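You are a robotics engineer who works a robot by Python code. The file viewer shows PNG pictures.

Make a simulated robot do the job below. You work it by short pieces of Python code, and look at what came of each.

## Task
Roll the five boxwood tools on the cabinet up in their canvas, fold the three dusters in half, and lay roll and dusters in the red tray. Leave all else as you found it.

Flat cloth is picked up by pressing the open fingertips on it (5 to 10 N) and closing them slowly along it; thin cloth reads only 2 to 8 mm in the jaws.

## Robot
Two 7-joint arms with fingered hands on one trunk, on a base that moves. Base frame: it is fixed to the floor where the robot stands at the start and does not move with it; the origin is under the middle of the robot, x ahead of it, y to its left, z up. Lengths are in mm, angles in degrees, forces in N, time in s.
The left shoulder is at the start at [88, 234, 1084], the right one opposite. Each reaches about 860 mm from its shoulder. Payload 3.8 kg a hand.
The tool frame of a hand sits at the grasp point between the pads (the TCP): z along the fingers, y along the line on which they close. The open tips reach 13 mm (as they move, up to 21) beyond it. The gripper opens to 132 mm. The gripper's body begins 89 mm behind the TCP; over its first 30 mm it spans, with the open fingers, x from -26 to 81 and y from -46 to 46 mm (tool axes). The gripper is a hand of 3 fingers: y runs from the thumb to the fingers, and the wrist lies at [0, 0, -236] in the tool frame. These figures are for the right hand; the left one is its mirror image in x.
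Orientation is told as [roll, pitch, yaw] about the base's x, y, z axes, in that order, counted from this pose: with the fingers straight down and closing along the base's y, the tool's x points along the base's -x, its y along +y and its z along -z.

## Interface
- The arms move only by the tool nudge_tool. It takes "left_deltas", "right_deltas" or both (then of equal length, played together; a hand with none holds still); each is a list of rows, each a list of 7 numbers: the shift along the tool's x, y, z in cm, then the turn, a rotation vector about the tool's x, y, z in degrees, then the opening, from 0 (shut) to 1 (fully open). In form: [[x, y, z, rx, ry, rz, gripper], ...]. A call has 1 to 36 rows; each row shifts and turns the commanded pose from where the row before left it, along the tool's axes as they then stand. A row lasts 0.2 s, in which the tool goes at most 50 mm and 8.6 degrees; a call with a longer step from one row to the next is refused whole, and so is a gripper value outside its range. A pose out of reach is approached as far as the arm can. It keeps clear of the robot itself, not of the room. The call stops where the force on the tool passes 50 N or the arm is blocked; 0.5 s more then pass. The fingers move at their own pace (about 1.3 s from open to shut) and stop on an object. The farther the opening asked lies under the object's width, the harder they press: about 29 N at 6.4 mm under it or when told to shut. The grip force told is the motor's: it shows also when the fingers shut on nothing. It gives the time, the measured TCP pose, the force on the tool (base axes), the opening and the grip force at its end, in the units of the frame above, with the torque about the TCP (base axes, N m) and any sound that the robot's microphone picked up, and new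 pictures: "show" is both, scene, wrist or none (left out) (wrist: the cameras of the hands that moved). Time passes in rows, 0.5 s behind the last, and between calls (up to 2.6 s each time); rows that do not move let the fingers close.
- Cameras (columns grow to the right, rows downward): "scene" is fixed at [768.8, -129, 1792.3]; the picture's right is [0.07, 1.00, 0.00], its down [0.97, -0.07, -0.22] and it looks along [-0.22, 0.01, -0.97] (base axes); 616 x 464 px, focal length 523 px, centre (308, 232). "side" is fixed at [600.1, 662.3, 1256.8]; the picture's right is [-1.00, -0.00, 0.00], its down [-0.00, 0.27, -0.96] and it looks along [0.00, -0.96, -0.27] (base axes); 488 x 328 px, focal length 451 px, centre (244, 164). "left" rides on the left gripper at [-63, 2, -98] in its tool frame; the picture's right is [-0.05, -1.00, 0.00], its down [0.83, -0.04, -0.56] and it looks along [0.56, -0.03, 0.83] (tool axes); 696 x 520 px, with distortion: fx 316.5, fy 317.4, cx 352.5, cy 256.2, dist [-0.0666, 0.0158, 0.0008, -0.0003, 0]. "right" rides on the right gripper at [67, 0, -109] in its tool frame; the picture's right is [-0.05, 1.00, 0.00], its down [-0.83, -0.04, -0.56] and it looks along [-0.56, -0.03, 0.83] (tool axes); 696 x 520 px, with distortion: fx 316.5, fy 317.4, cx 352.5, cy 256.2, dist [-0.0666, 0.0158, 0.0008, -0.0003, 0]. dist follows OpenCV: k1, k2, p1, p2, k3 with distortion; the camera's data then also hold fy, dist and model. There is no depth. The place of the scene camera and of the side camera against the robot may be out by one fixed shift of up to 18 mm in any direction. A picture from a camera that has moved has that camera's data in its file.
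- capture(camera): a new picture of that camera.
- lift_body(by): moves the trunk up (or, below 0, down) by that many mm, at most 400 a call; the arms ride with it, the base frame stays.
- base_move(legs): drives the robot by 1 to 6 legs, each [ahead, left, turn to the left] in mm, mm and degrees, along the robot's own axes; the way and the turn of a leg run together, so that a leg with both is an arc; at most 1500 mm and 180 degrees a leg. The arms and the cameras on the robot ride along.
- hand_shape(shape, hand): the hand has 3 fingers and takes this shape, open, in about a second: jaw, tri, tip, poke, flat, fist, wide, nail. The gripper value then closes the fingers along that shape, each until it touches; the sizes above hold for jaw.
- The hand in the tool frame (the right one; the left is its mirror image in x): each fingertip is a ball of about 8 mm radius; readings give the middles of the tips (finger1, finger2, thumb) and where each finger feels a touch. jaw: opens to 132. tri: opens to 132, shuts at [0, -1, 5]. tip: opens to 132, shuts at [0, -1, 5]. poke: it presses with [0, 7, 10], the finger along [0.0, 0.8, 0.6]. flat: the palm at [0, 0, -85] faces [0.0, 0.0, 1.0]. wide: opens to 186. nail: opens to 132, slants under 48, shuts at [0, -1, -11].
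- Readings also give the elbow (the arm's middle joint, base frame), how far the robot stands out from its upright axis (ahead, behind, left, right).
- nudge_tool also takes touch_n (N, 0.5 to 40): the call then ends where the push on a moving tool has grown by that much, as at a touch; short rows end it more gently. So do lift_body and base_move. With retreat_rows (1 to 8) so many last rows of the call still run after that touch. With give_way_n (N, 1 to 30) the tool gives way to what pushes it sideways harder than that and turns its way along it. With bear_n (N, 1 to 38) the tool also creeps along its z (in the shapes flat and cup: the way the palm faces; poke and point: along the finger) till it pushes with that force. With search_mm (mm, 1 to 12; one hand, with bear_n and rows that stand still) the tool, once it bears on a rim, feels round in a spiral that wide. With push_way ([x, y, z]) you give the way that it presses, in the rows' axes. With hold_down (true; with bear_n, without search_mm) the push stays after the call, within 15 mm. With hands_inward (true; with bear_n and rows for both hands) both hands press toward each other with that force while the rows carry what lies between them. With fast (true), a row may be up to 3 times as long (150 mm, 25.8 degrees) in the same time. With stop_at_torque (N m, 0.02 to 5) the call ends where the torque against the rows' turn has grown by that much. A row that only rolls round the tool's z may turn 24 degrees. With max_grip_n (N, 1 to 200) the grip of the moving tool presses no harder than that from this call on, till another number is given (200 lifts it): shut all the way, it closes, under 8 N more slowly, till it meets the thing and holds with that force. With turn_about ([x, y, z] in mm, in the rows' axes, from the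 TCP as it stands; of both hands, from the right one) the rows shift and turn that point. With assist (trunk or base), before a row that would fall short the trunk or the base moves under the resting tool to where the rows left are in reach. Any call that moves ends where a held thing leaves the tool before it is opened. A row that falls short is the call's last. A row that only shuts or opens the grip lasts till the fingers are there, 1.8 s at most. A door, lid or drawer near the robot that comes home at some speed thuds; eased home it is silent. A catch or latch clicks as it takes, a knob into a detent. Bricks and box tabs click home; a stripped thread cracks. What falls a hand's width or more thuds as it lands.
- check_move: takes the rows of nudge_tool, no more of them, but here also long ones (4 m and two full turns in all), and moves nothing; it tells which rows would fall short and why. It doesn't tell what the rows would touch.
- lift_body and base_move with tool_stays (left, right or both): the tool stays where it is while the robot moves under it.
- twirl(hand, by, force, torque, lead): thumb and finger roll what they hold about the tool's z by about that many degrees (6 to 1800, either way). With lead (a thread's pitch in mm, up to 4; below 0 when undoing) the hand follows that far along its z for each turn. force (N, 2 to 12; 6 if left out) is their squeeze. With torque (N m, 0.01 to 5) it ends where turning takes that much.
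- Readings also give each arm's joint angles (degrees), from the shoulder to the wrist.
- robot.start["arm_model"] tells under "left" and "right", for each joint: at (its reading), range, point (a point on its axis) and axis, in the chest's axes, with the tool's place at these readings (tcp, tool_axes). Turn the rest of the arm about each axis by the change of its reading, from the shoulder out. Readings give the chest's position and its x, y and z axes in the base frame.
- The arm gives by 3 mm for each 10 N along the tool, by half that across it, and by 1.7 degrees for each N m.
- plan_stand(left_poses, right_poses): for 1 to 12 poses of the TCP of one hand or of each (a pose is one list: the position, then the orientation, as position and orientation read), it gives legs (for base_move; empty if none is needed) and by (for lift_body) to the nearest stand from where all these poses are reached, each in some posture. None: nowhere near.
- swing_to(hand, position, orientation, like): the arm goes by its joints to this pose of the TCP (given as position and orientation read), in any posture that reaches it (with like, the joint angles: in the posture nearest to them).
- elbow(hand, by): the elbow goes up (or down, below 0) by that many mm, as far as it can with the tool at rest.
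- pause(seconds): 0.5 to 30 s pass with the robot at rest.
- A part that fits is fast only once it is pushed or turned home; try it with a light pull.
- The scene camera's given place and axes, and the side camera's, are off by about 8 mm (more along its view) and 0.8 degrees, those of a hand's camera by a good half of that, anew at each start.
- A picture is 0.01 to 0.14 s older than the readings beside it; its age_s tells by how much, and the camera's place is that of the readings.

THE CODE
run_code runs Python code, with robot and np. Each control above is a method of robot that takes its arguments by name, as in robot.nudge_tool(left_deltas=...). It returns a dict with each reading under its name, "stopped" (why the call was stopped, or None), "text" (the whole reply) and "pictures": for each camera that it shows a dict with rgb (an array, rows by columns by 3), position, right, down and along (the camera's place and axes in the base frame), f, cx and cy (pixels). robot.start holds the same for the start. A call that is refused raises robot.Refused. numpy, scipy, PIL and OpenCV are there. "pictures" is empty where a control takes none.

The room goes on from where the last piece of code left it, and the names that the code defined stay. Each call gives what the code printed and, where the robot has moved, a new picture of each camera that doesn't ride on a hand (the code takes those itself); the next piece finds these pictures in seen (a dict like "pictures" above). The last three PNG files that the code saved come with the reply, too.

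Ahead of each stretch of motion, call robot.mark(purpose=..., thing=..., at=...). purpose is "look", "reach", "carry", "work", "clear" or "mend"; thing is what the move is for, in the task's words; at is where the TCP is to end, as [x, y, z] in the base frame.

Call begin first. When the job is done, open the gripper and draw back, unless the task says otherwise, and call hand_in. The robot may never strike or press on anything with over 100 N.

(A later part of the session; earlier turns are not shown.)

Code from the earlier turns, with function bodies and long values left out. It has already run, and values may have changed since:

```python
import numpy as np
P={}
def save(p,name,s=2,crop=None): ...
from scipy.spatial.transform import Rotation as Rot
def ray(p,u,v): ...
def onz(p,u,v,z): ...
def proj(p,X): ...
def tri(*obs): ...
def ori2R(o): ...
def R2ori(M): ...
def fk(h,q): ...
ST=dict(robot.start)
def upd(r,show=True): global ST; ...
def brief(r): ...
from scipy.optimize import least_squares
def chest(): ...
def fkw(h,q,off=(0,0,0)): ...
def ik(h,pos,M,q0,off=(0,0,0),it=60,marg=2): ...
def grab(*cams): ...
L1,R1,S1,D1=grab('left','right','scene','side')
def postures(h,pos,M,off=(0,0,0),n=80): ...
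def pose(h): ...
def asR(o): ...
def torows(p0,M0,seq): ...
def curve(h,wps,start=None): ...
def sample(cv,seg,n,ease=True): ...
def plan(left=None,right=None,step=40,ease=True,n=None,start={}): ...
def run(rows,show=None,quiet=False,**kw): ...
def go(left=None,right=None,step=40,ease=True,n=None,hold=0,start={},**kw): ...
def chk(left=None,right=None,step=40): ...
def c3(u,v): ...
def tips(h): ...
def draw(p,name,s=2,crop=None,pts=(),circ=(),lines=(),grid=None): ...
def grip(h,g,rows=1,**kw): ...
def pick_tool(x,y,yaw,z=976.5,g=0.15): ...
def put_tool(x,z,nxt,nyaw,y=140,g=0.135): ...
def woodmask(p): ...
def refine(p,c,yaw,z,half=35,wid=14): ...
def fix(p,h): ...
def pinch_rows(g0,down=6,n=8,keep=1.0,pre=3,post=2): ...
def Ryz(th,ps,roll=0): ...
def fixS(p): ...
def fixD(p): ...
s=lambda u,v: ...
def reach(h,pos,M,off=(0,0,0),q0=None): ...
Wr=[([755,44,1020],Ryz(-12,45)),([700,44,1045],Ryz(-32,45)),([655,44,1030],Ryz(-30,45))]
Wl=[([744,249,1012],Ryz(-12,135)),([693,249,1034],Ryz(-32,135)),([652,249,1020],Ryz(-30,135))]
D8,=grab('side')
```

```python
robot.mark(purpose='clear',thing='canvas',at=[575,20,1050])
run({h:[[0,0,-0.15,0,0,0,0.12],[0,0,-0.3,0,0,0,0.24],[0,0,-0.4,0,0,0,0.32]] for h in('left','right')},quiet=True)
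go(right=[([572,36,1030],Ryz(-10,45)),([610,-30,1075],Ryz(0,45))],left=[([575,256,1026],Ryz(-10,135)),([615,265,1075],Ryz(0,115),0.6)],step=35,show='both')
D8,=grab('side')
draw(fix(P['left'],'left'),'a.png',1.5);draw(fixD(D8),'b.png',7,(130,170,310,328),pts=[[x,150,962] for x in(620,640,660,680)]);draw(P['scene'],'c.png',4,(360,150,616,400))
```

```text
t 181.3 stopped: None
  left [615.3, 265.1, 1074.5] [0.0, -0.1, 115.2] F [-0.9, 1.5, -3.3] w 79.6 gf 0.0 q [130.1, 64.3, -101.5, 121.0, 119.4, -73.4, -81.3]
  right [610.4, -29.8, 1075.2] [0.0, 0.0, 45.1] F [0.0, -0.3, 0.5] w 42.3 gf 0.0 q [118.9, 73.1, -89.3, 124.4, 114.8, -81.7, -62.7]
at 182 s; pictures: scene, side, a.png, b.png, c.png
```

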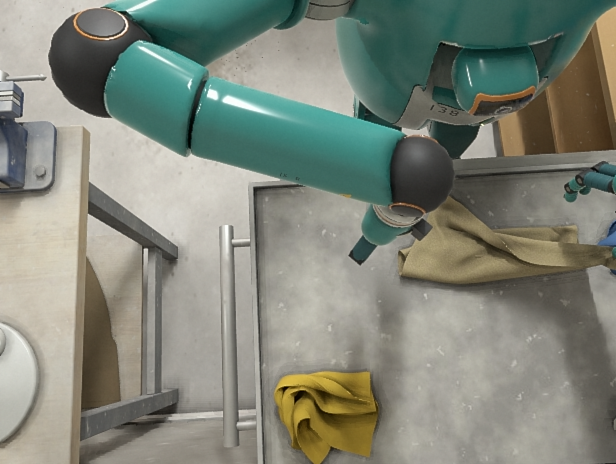

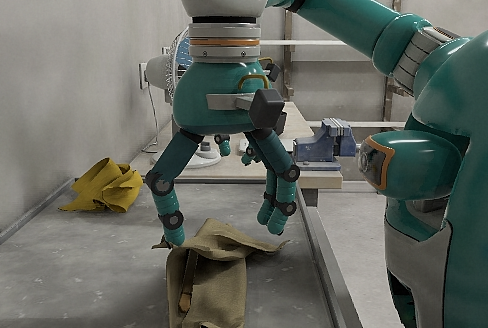

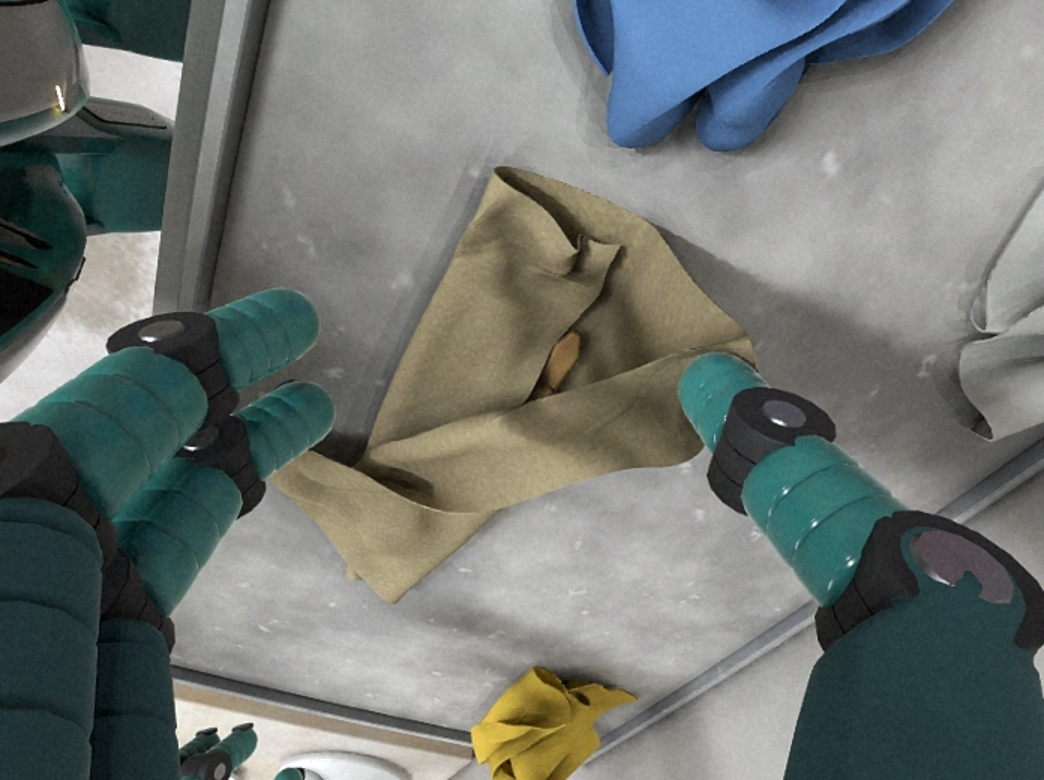

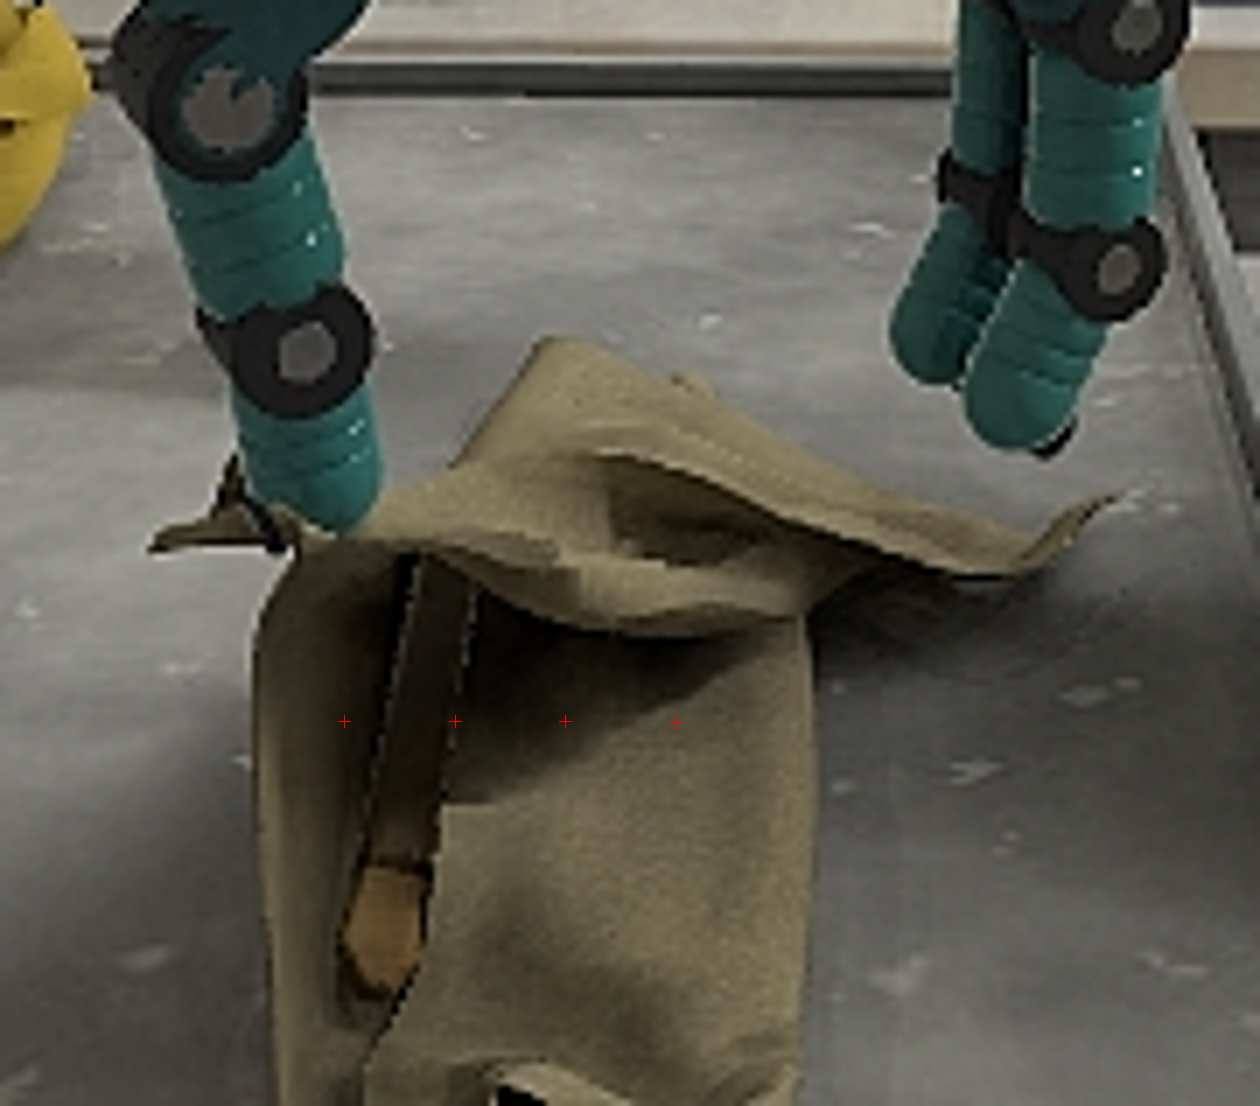

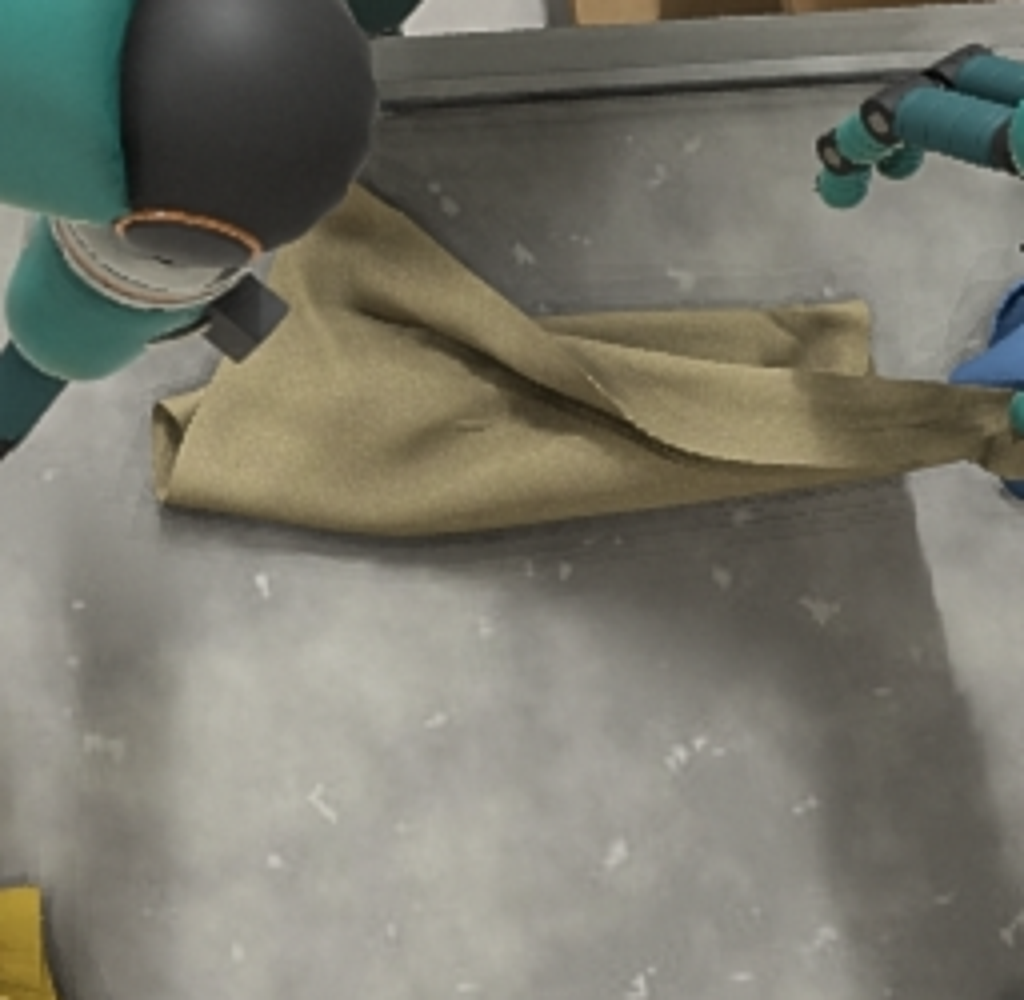

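```python
def tcp_for_thumb(h,th,M,g): return np.array(th)-M@np.array([0,-(8.5+g*66),4.5])
M1=ori2R([0,0,150]);M2=ori2R([0,0,195])
p1=tcp_for_thumb('left',[600,283,1035],M1,0.45);p2=tcp_for_thumb('left',[552,280,985],M2,0.3);print(p1,p2)
robot.mark(purpose='mend',thing='canvas',at=p2.tolist())
go(left=[(p1,M1,0.45),(p2,M2,0.3)],step=25,show='both')
D8,R9=grab('side','right')
draw(fix(P['left'],'left'),'a.png',1.5);draw(fix(R9,'right'),'b.png',1.5);draw(P['scene'],'c.png',4,(360,150,616,400))
```

```text
[ 580.9         249.91782958 1039.5       ] [559.32457898 252.66429912 989.5       ]
t 185.8 stopped: None
  left [559.7, 251.9, 989.3] [0.2, 0.2, -165.1] F [-0.8, 1.9, -3.6] w 39.1 gf 0.1 q [136.1, 55.5, -118.9, 134.6, 110.1, -50.9, 12.2]
  right [610.3, -30.0, 1074.9] [0.0, -0.1, 45.1] F [0.2, -0.2, 0.3] w 42.3 gf 0.1 q [118.8, 73.1, -89.4, 124.4, 114.7, -81.6, -62.7]
at 186 s; pictures: scene, side, a.png, b.png, c.png
```

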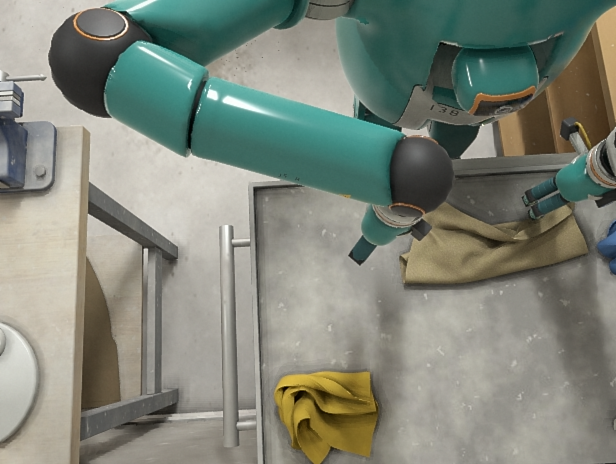

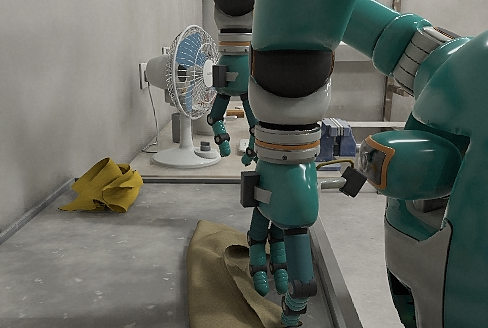

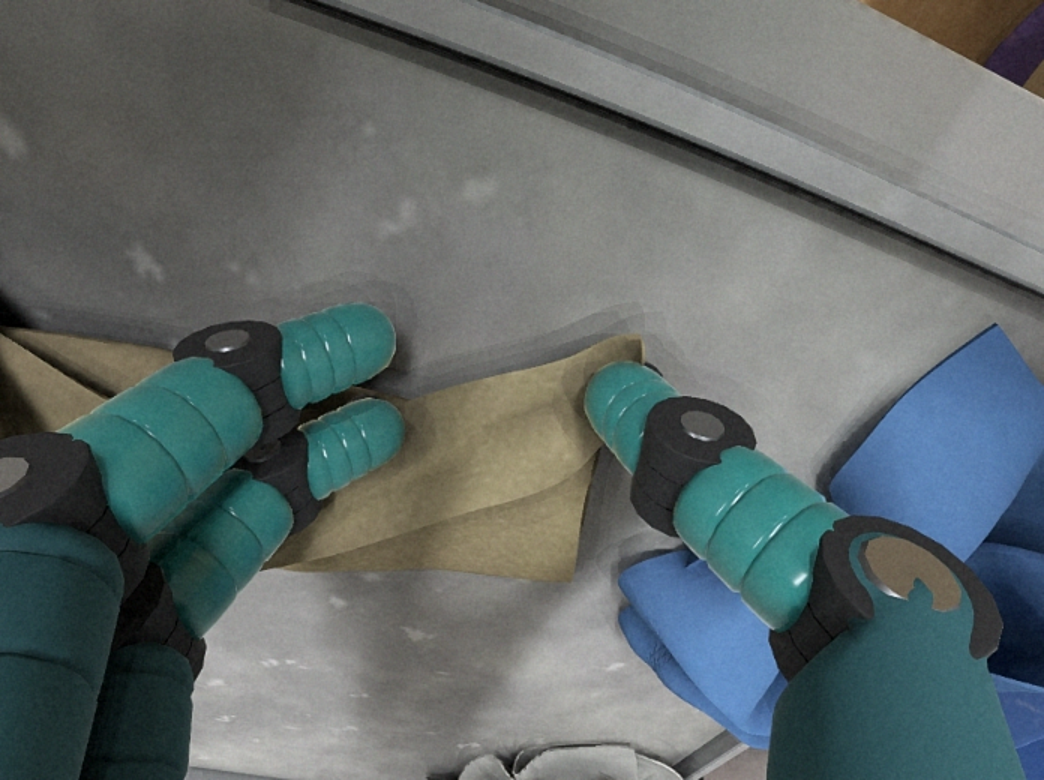

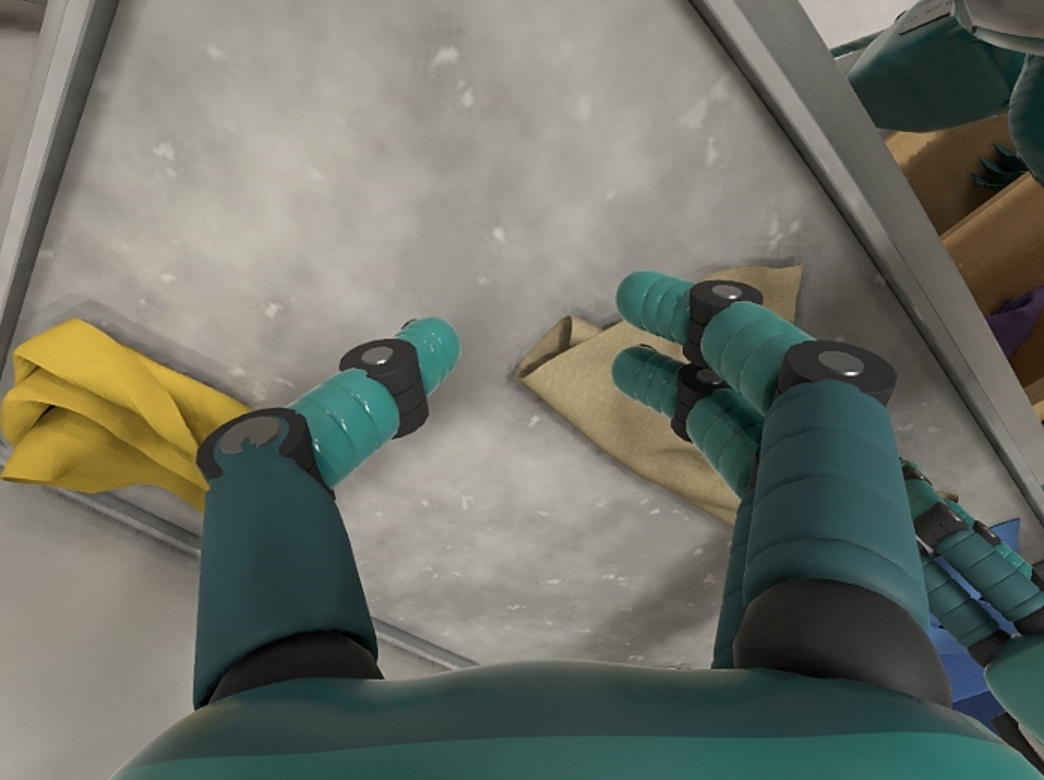

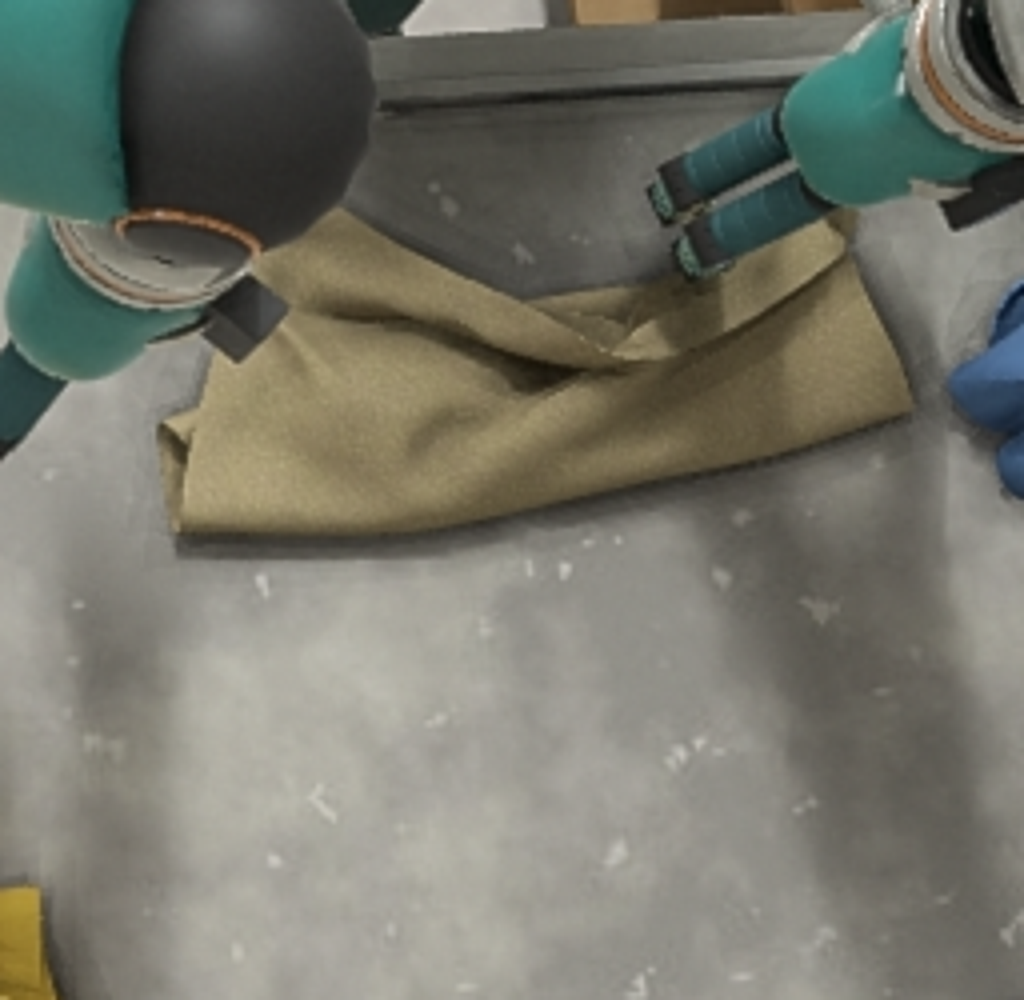

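```python
def tiltx(M,a): return M@Rot.from_euler('x',a,degrees=True).as_matrix()
M3=tiltx(ori2R([0,0,-122]),10);print((M3@np.array([0,1,0])).round(2))
p3=tcp_for_thumb('left',[558,280,990],M3,0.3)
robot.mark(purpose='mend',thing='canvas',at=p3.tolist())
go(left=[(p3,M3,0.3)],step=40,quiet=True,turn_about=None) if False else go(left=[(tcp_for_thumb('left',[555,280,995],ori2R([0,0,-145]),0.3),ori2R([0,0,-145])),(p3,M3,0.3)],step=40,quiet=True)
print(tips('left').round(),ST['left_contact_force'])
p0,M=pose('left')
r=go(left=[(p0+[0,0,-22],None)],n=7,ease=False,touch_n=4,show='wrist');print(tips('left').round(),r.get('left_touch'))
draw(fix(P['left'],'left'),'a.png',1.5)
```

```text
[ 0.84 -0.52 -0.17]
[[598. 241. 980.]
 [611. 261. 979.]
 [557. 281. 991.]] [-1.2, 1.8, -3.1]
t 189.6 stopped: stopped in row 5 (left hand): the force on the tool changed by as much as was asked; the commanded pose now lies on the row's line, as far along as the tool got
  left [582.0, 265.4, 980.2] [-9.9, 0.0, -122.0] F [-0.5, 0.3, 1.7] w 38.6 gf 0.1 q [134.8, 50.3, -123.1, 122.6, 123.8, -56.7, 39.3]
  right [610.2, -29.8, 1074.8] [0.0, 0.0, 45.1] F [0.2, -0.3, 0.4] w 42.3 gf 0.0 q [118.9, 73.1, -89.3, 124.5, 114.8, -81.6, -62.6]
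[[598. 241. 969.]
 [611. 261. 970.]
 [557. 281. 982.]] None
at 190 s; pictures: scene, side, a.png
```

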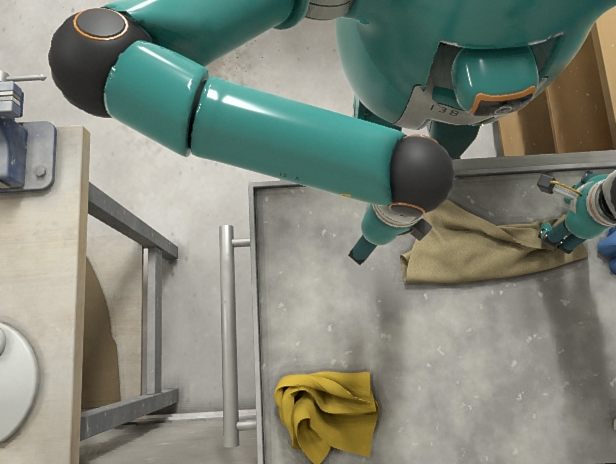

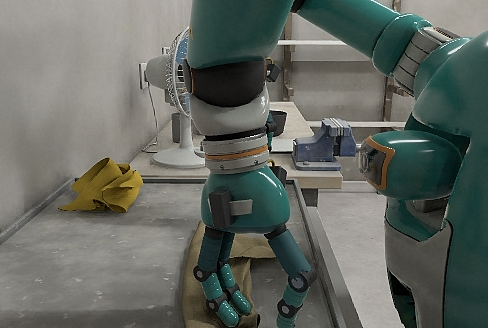

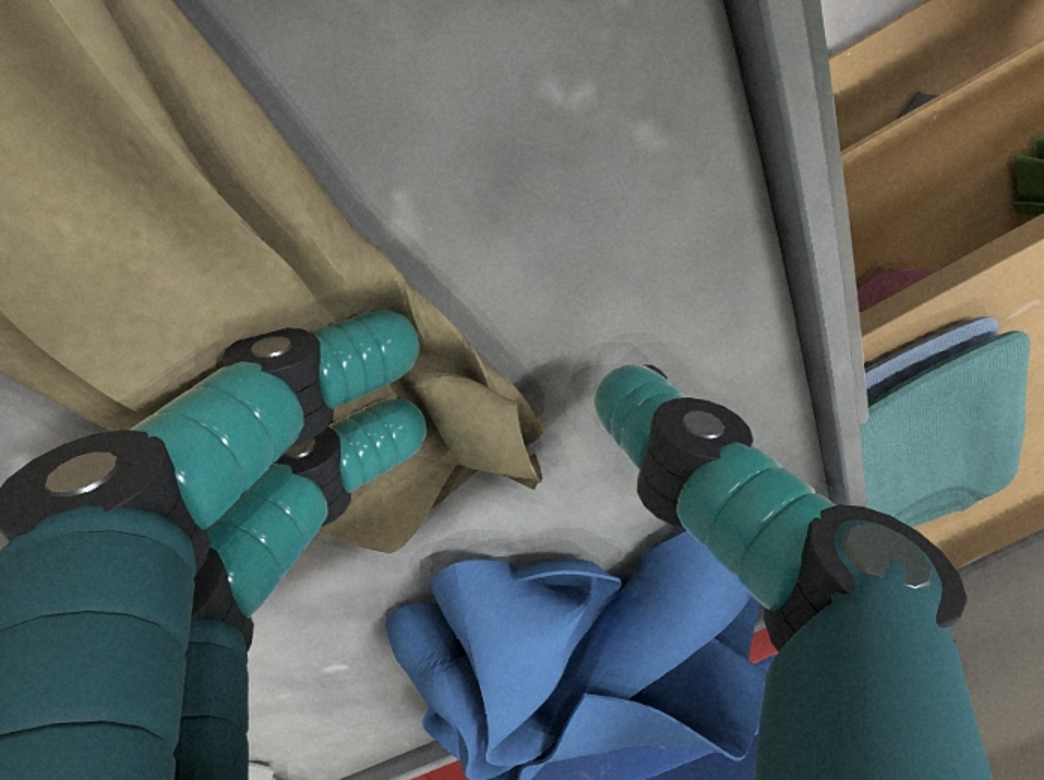

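```python
robot.mark(purpose='clear',thing='canvas',at=[590,300,1070])
go(left=[([578,266,1000],M3),([585,300,1075],[0,0,-150],0.3)],step=25,show='both')
D8,R9=grab('side','right')
draw(fix(P['left'],'left'),'a.png',1.5);draw(fixD(D8),'b.png',7,(130,170,310,328),pts=[[x,150,962] for x in(620,640,660,680)]);draw(P['scene'],'c.png',4,(360,150,616,400))
```

```text
t 191.9 stopped: None
  left [585.5, 300.0, 1074.9] [0.0, -0.3, -149.7] F [0.3, 0.2, -0.2] w 38.9 gf 0.1 q [141.8, 70.3, -115.2, 128.6, 122.6, -67.7, 9.6]
  right [610.4, -29.9, 1074.7] [0.0, -0.1, 45.1] F [0.1, -0.2, 0.2] w 42.3 gf 0.1 q [118.9, 73.1, -89.3, 124.5, 114.8, -81.6, -62.6]
at 192 s; pictures: scene, side, a.png, b.png, c.png
```

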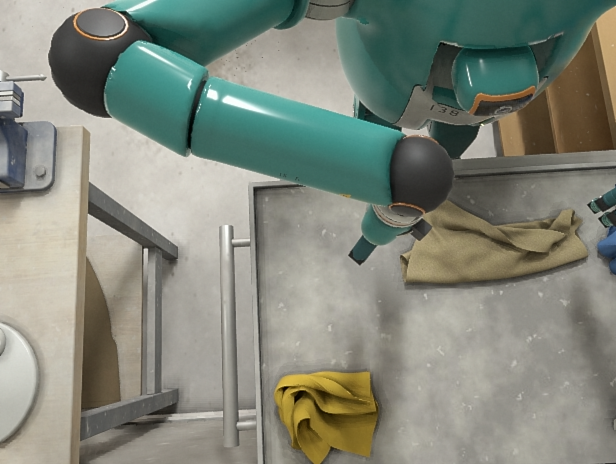

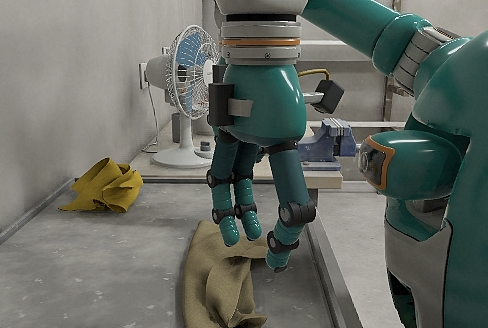

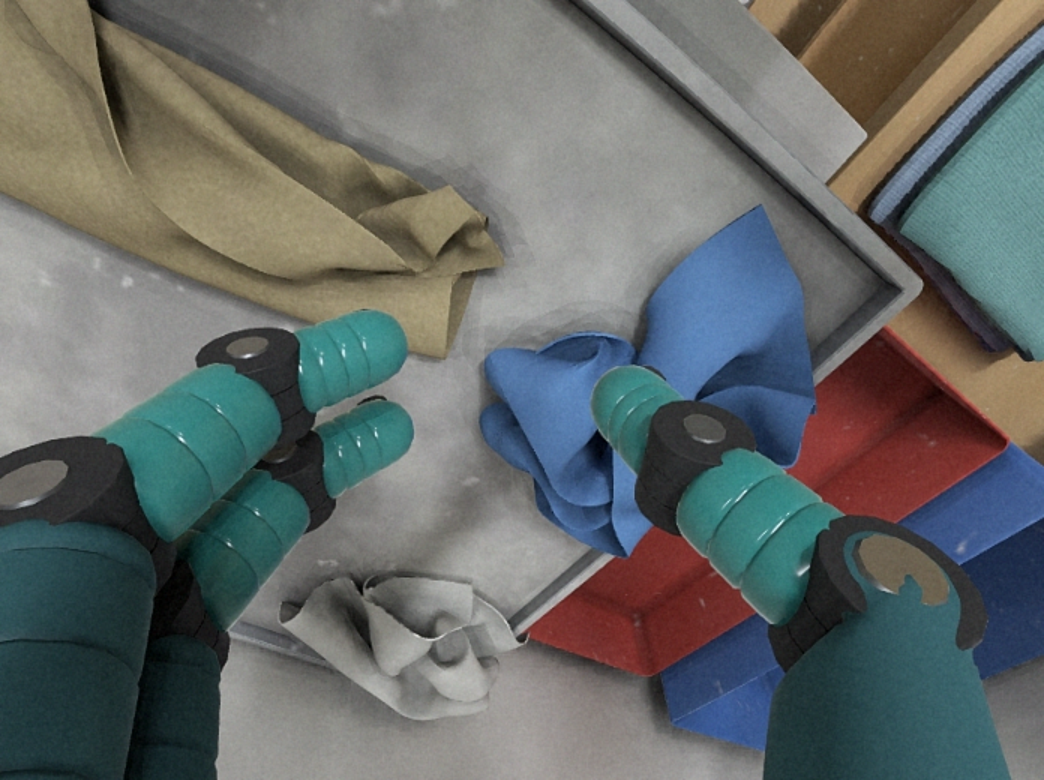

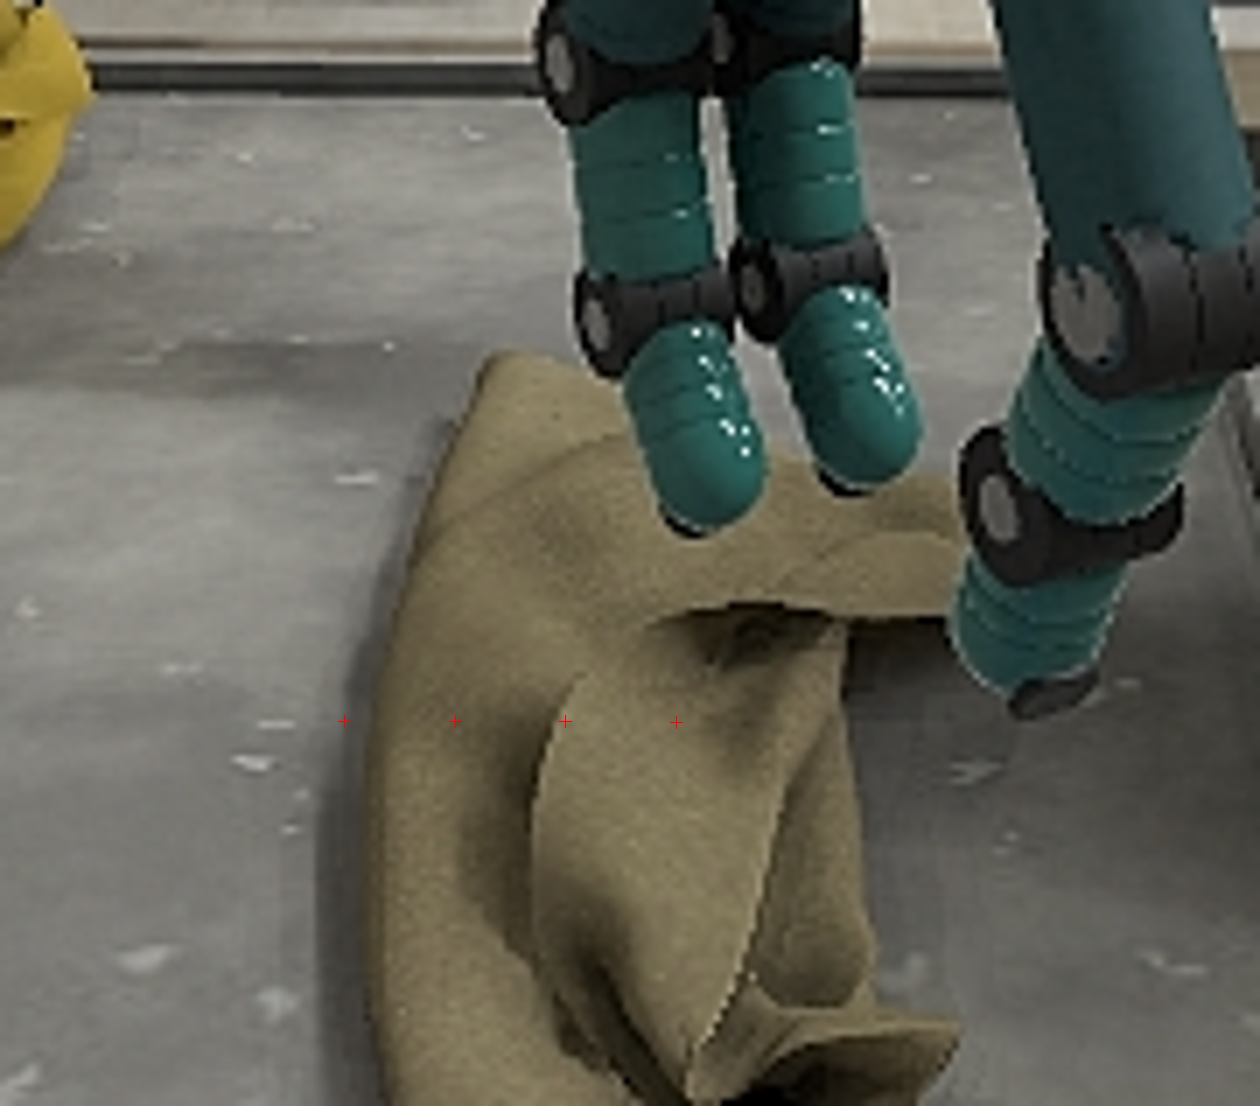

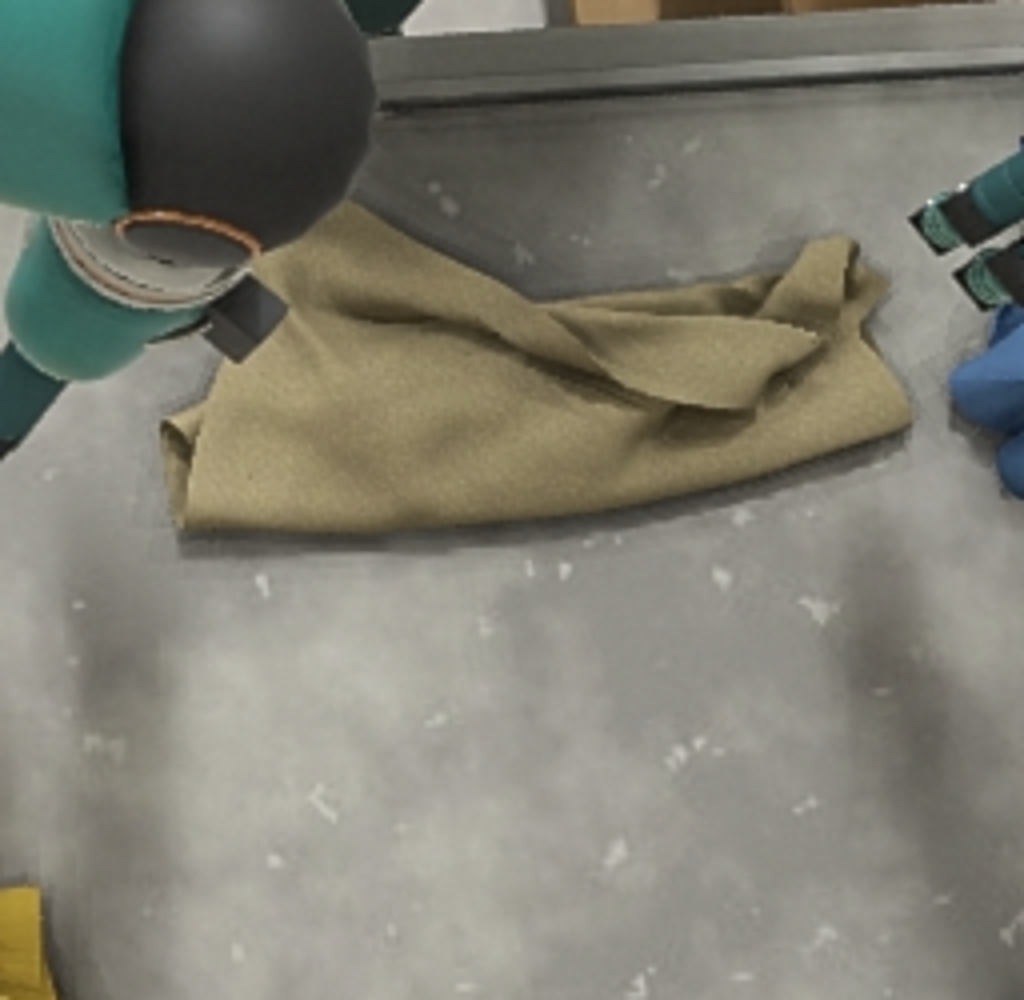

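```python
SC=fixS(P['scene']);PL=fix(P['left'],'left')
edge=[(550,310),(590,352),(625,385),(670,403),(745,410),(775,375),(820,340)]
crease=[(560,306),(660,314),(760,320),(820,338)]
farf=[(185,530),(400,532),(600,505),(780,465),(910,425)]
nearf=[(540,300),(680,285),(780,272)]
lines=[[onz(SC,*s(*q),z) for q in edge] for z in(975,990,1005)]+[[onz(SC,*s(*q),968) for q in farf],[onz(SC,*s(*q),968) for q in nearf]]
draw(PL,'a.png',3,(0,0,400,280),lines=lines)
for nm,c_,z in(('edge',edge,990),('crease',crease,988),('far',farf,968),('near',nearf,968)): print(nm,[onz(SC,*s(*q),z).round()[:2].tolist() for q in c_])
```

```text
edge [[601.0, 167.0], [619.0, 180.0], [633.0, 192.0], [642.0, 208.0], [646.0, 237.0], [633.0, 251.0], [621.0, 271.0]]
crease [[600.0, 172.0], [606.0, 211.0], [611.0, 250.0], [619.0, 272.0]]
far [[676.0, 18.0], [682.0, 103.0], [677.0, 183.0], [666.0, 257.0], [653.0, 312.0]]
near [[592.0, 172.0], [590.0, 230.0], [587.0, 271.0]]
at 192 s; pictures: a.png
```

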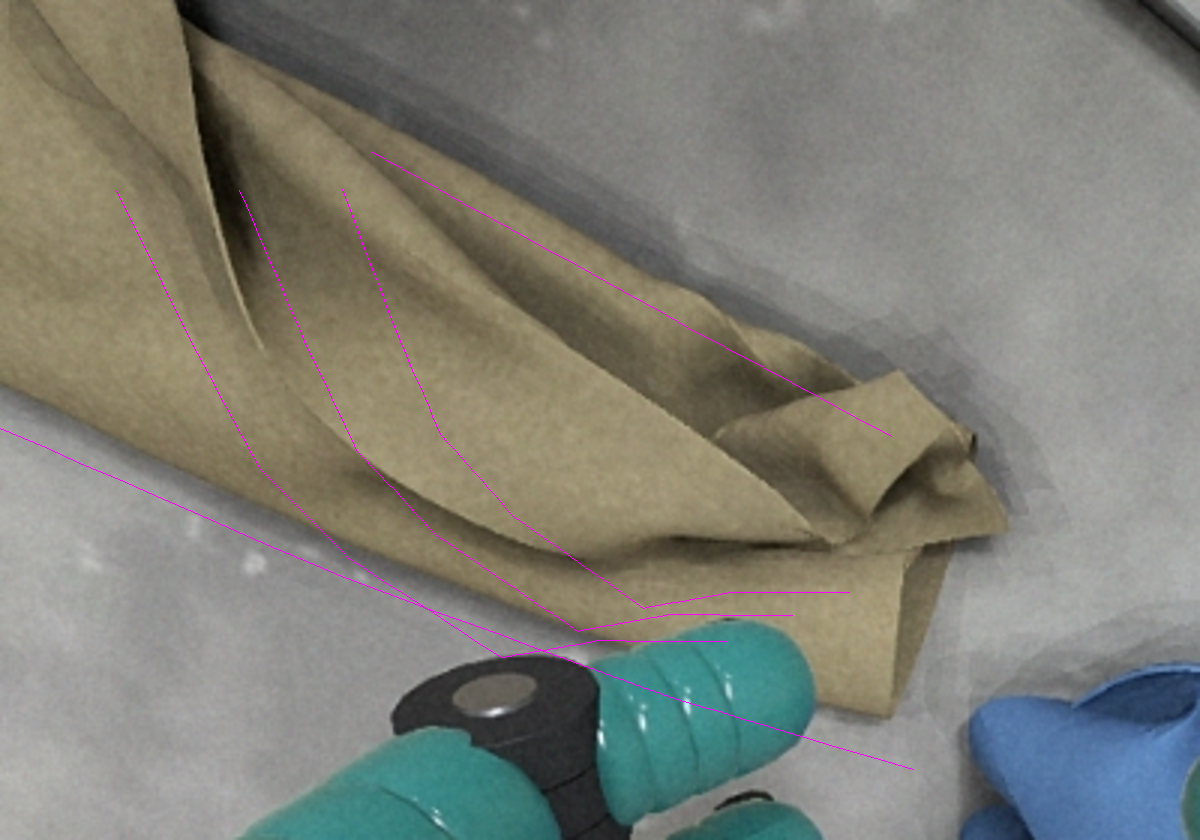

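```python
cp=[((522,-1.7,961.5),(385,191)),((522,288,961.5),(565,182.5)),((823.4,0.8,961.5),s(186-2,940-2)),((809.5,292.7,961.5),s(962-2,862-2)),
((527,-186,966),(270.5,200)),((697,-182.5,966),(278,307)),((622,-140,966),(304.5,257)),((793,-134,966),(314,368.5)),((587,-62.5,966),(352,232)),((758.5,-65.3,966),(357.5,342)),((593.5,-28,966),(373.5,234)),((765.5,-34,966),(379.5,344.5))]
def adj(p,x):
    q=dict(p);Rm=Rot.from_rotvec(x[3:],degrees=True).as_matrix();q['position']=np.array(p['position'])+x[:3]
    for k_ in('right','down','along'):q[k_]=Rm@np.array(p[k_])
    return q
def fitcam(p,cp):
    f=lambda x:np.r_[(proj(adj(p,x),[c[0] for c in cp])-np.array([c[1] for c in cp])).ravel(),x[:3]/14,x[3:]/0.8]
    r=least_squares(f,np.zeros(6));print(r.x.round(2),r.fun[:-6].round(1));return r.x
xS=fitcam(S1,cp)
def fixS(p): return adj(p,xS)
SC=fixS(P['scene'])
lines=[[onz(SC,*s(*q),z) for q in edge] for z in(975,990,1005)]+[[onz(SC,*s(*q),968) for q in farf],[onz(SC,*s(*q),968) for q in nearf]]
draw(PL,'a.png',3,(0,0,400,280),lines=lines)
for nm,c_,z in(('edge',edge,990),('crease',crease,988),('far',farf,968),('near',nearf,968)): print(nm,[onz(SC,*s(*q),z).round()[:2].tolist() for q in c_])
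```

```text
[  2.04  -3.5  -20.51  -0.61   0.29   0.75] [ 0.9  0.3 -0.4 -1.1 -0.6  0.3 -0.4 -0.8  1.5 -0.2  0.6 -1.  -0.8 -0.7
 -0.3  0.4 -0.5 -0.2  0.5  0.7  0.1  0.6 -0.4  1.8]
edge [[598.0, 159.0], [616.0, 172.0], [629.0, 183.0], [637.0, 199.0], [641.0, 227.0], [629.0, 240.0], [616.0, 260.0]]
crease [[597.0, 164.0], [602.0, 201.0], [606.0, 239.0], [615.0, 261.0]]
far [[672.0, 16.0], [678.0, 98.0], [671.0, 176.0], [660.0, 247.0], [647.0, 300.0]]
near [[589.0, 164.0], [586.0, 220.0], [583.0, 260.0]]
at 192 s; pictures: a.png
```

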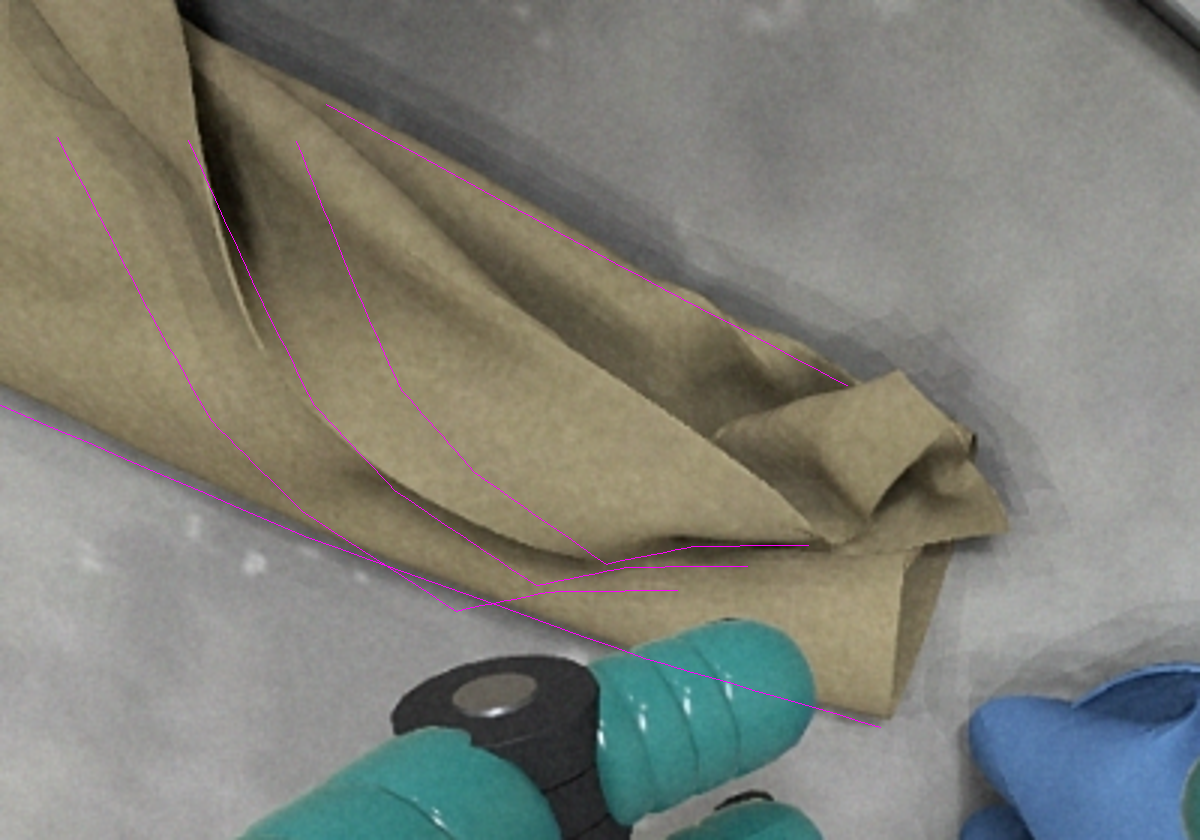

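```python
robot.mark(purpose='mend',thing='canvas',at=[555,222,983])
Ms=Ryz(15,180)
W=[([665,245,1045],Ryz(10,188),0.3),([678,224,1010],Ms),([668,222,994],Ms)]
W2=[([600,222,993],Ms),([575,222,984],Ms),([552,222,982],Ms),([545,235,1015],Ms),([565,290,1070],Ryz(0,190))]
chk(left=W+W2)
go(left=W,step=35,quiet=True);print(ST['left_position'],ST['left_contact_force'])
go(left=W2,step=16,show='both')
D8,=grab('side')
draw(fix(P['left'],'left'),'a.png',1.5);draw(fixD(D8),'b.png',7,(130,170,310,328),pts=[[x,150,962] for x in(620,640,660,680)]);draw(P['scene'],'c.png',4,(360,150,616,400))
```

```text
every row is in reach
left fingertips at the last pose, as now bent (base frame): [[557.0, 261.0, 1065.0], [581.0, 265.0, 1064.0], [560.0, 319.0, 1066.0]]
[668.0, 221.9, 993.8] [0.0, 0.3, -0.7]
t 197.8 stopped: None
  left [564.0, 289.9, 1070.1] [0.0, 0.3, -169.8] F [0.3, 0.1, -0.2] w 39.1 gf 0.1 q [139.2, 70.2, -110.4, 133.0, 120.5, -67.6, -4.0]
  right [610.4, -29.9, 1074.8] [0.0, -0.1, 45.1] F [0.0, -0.2, 0.1] w 42.3 gf 0.1 q [118.6, 73.0, -89.5, 124.3, 114.7, -81.5, -62.8]
at 198 s; pictures: scene, side, a.png, b.png, c.png
```

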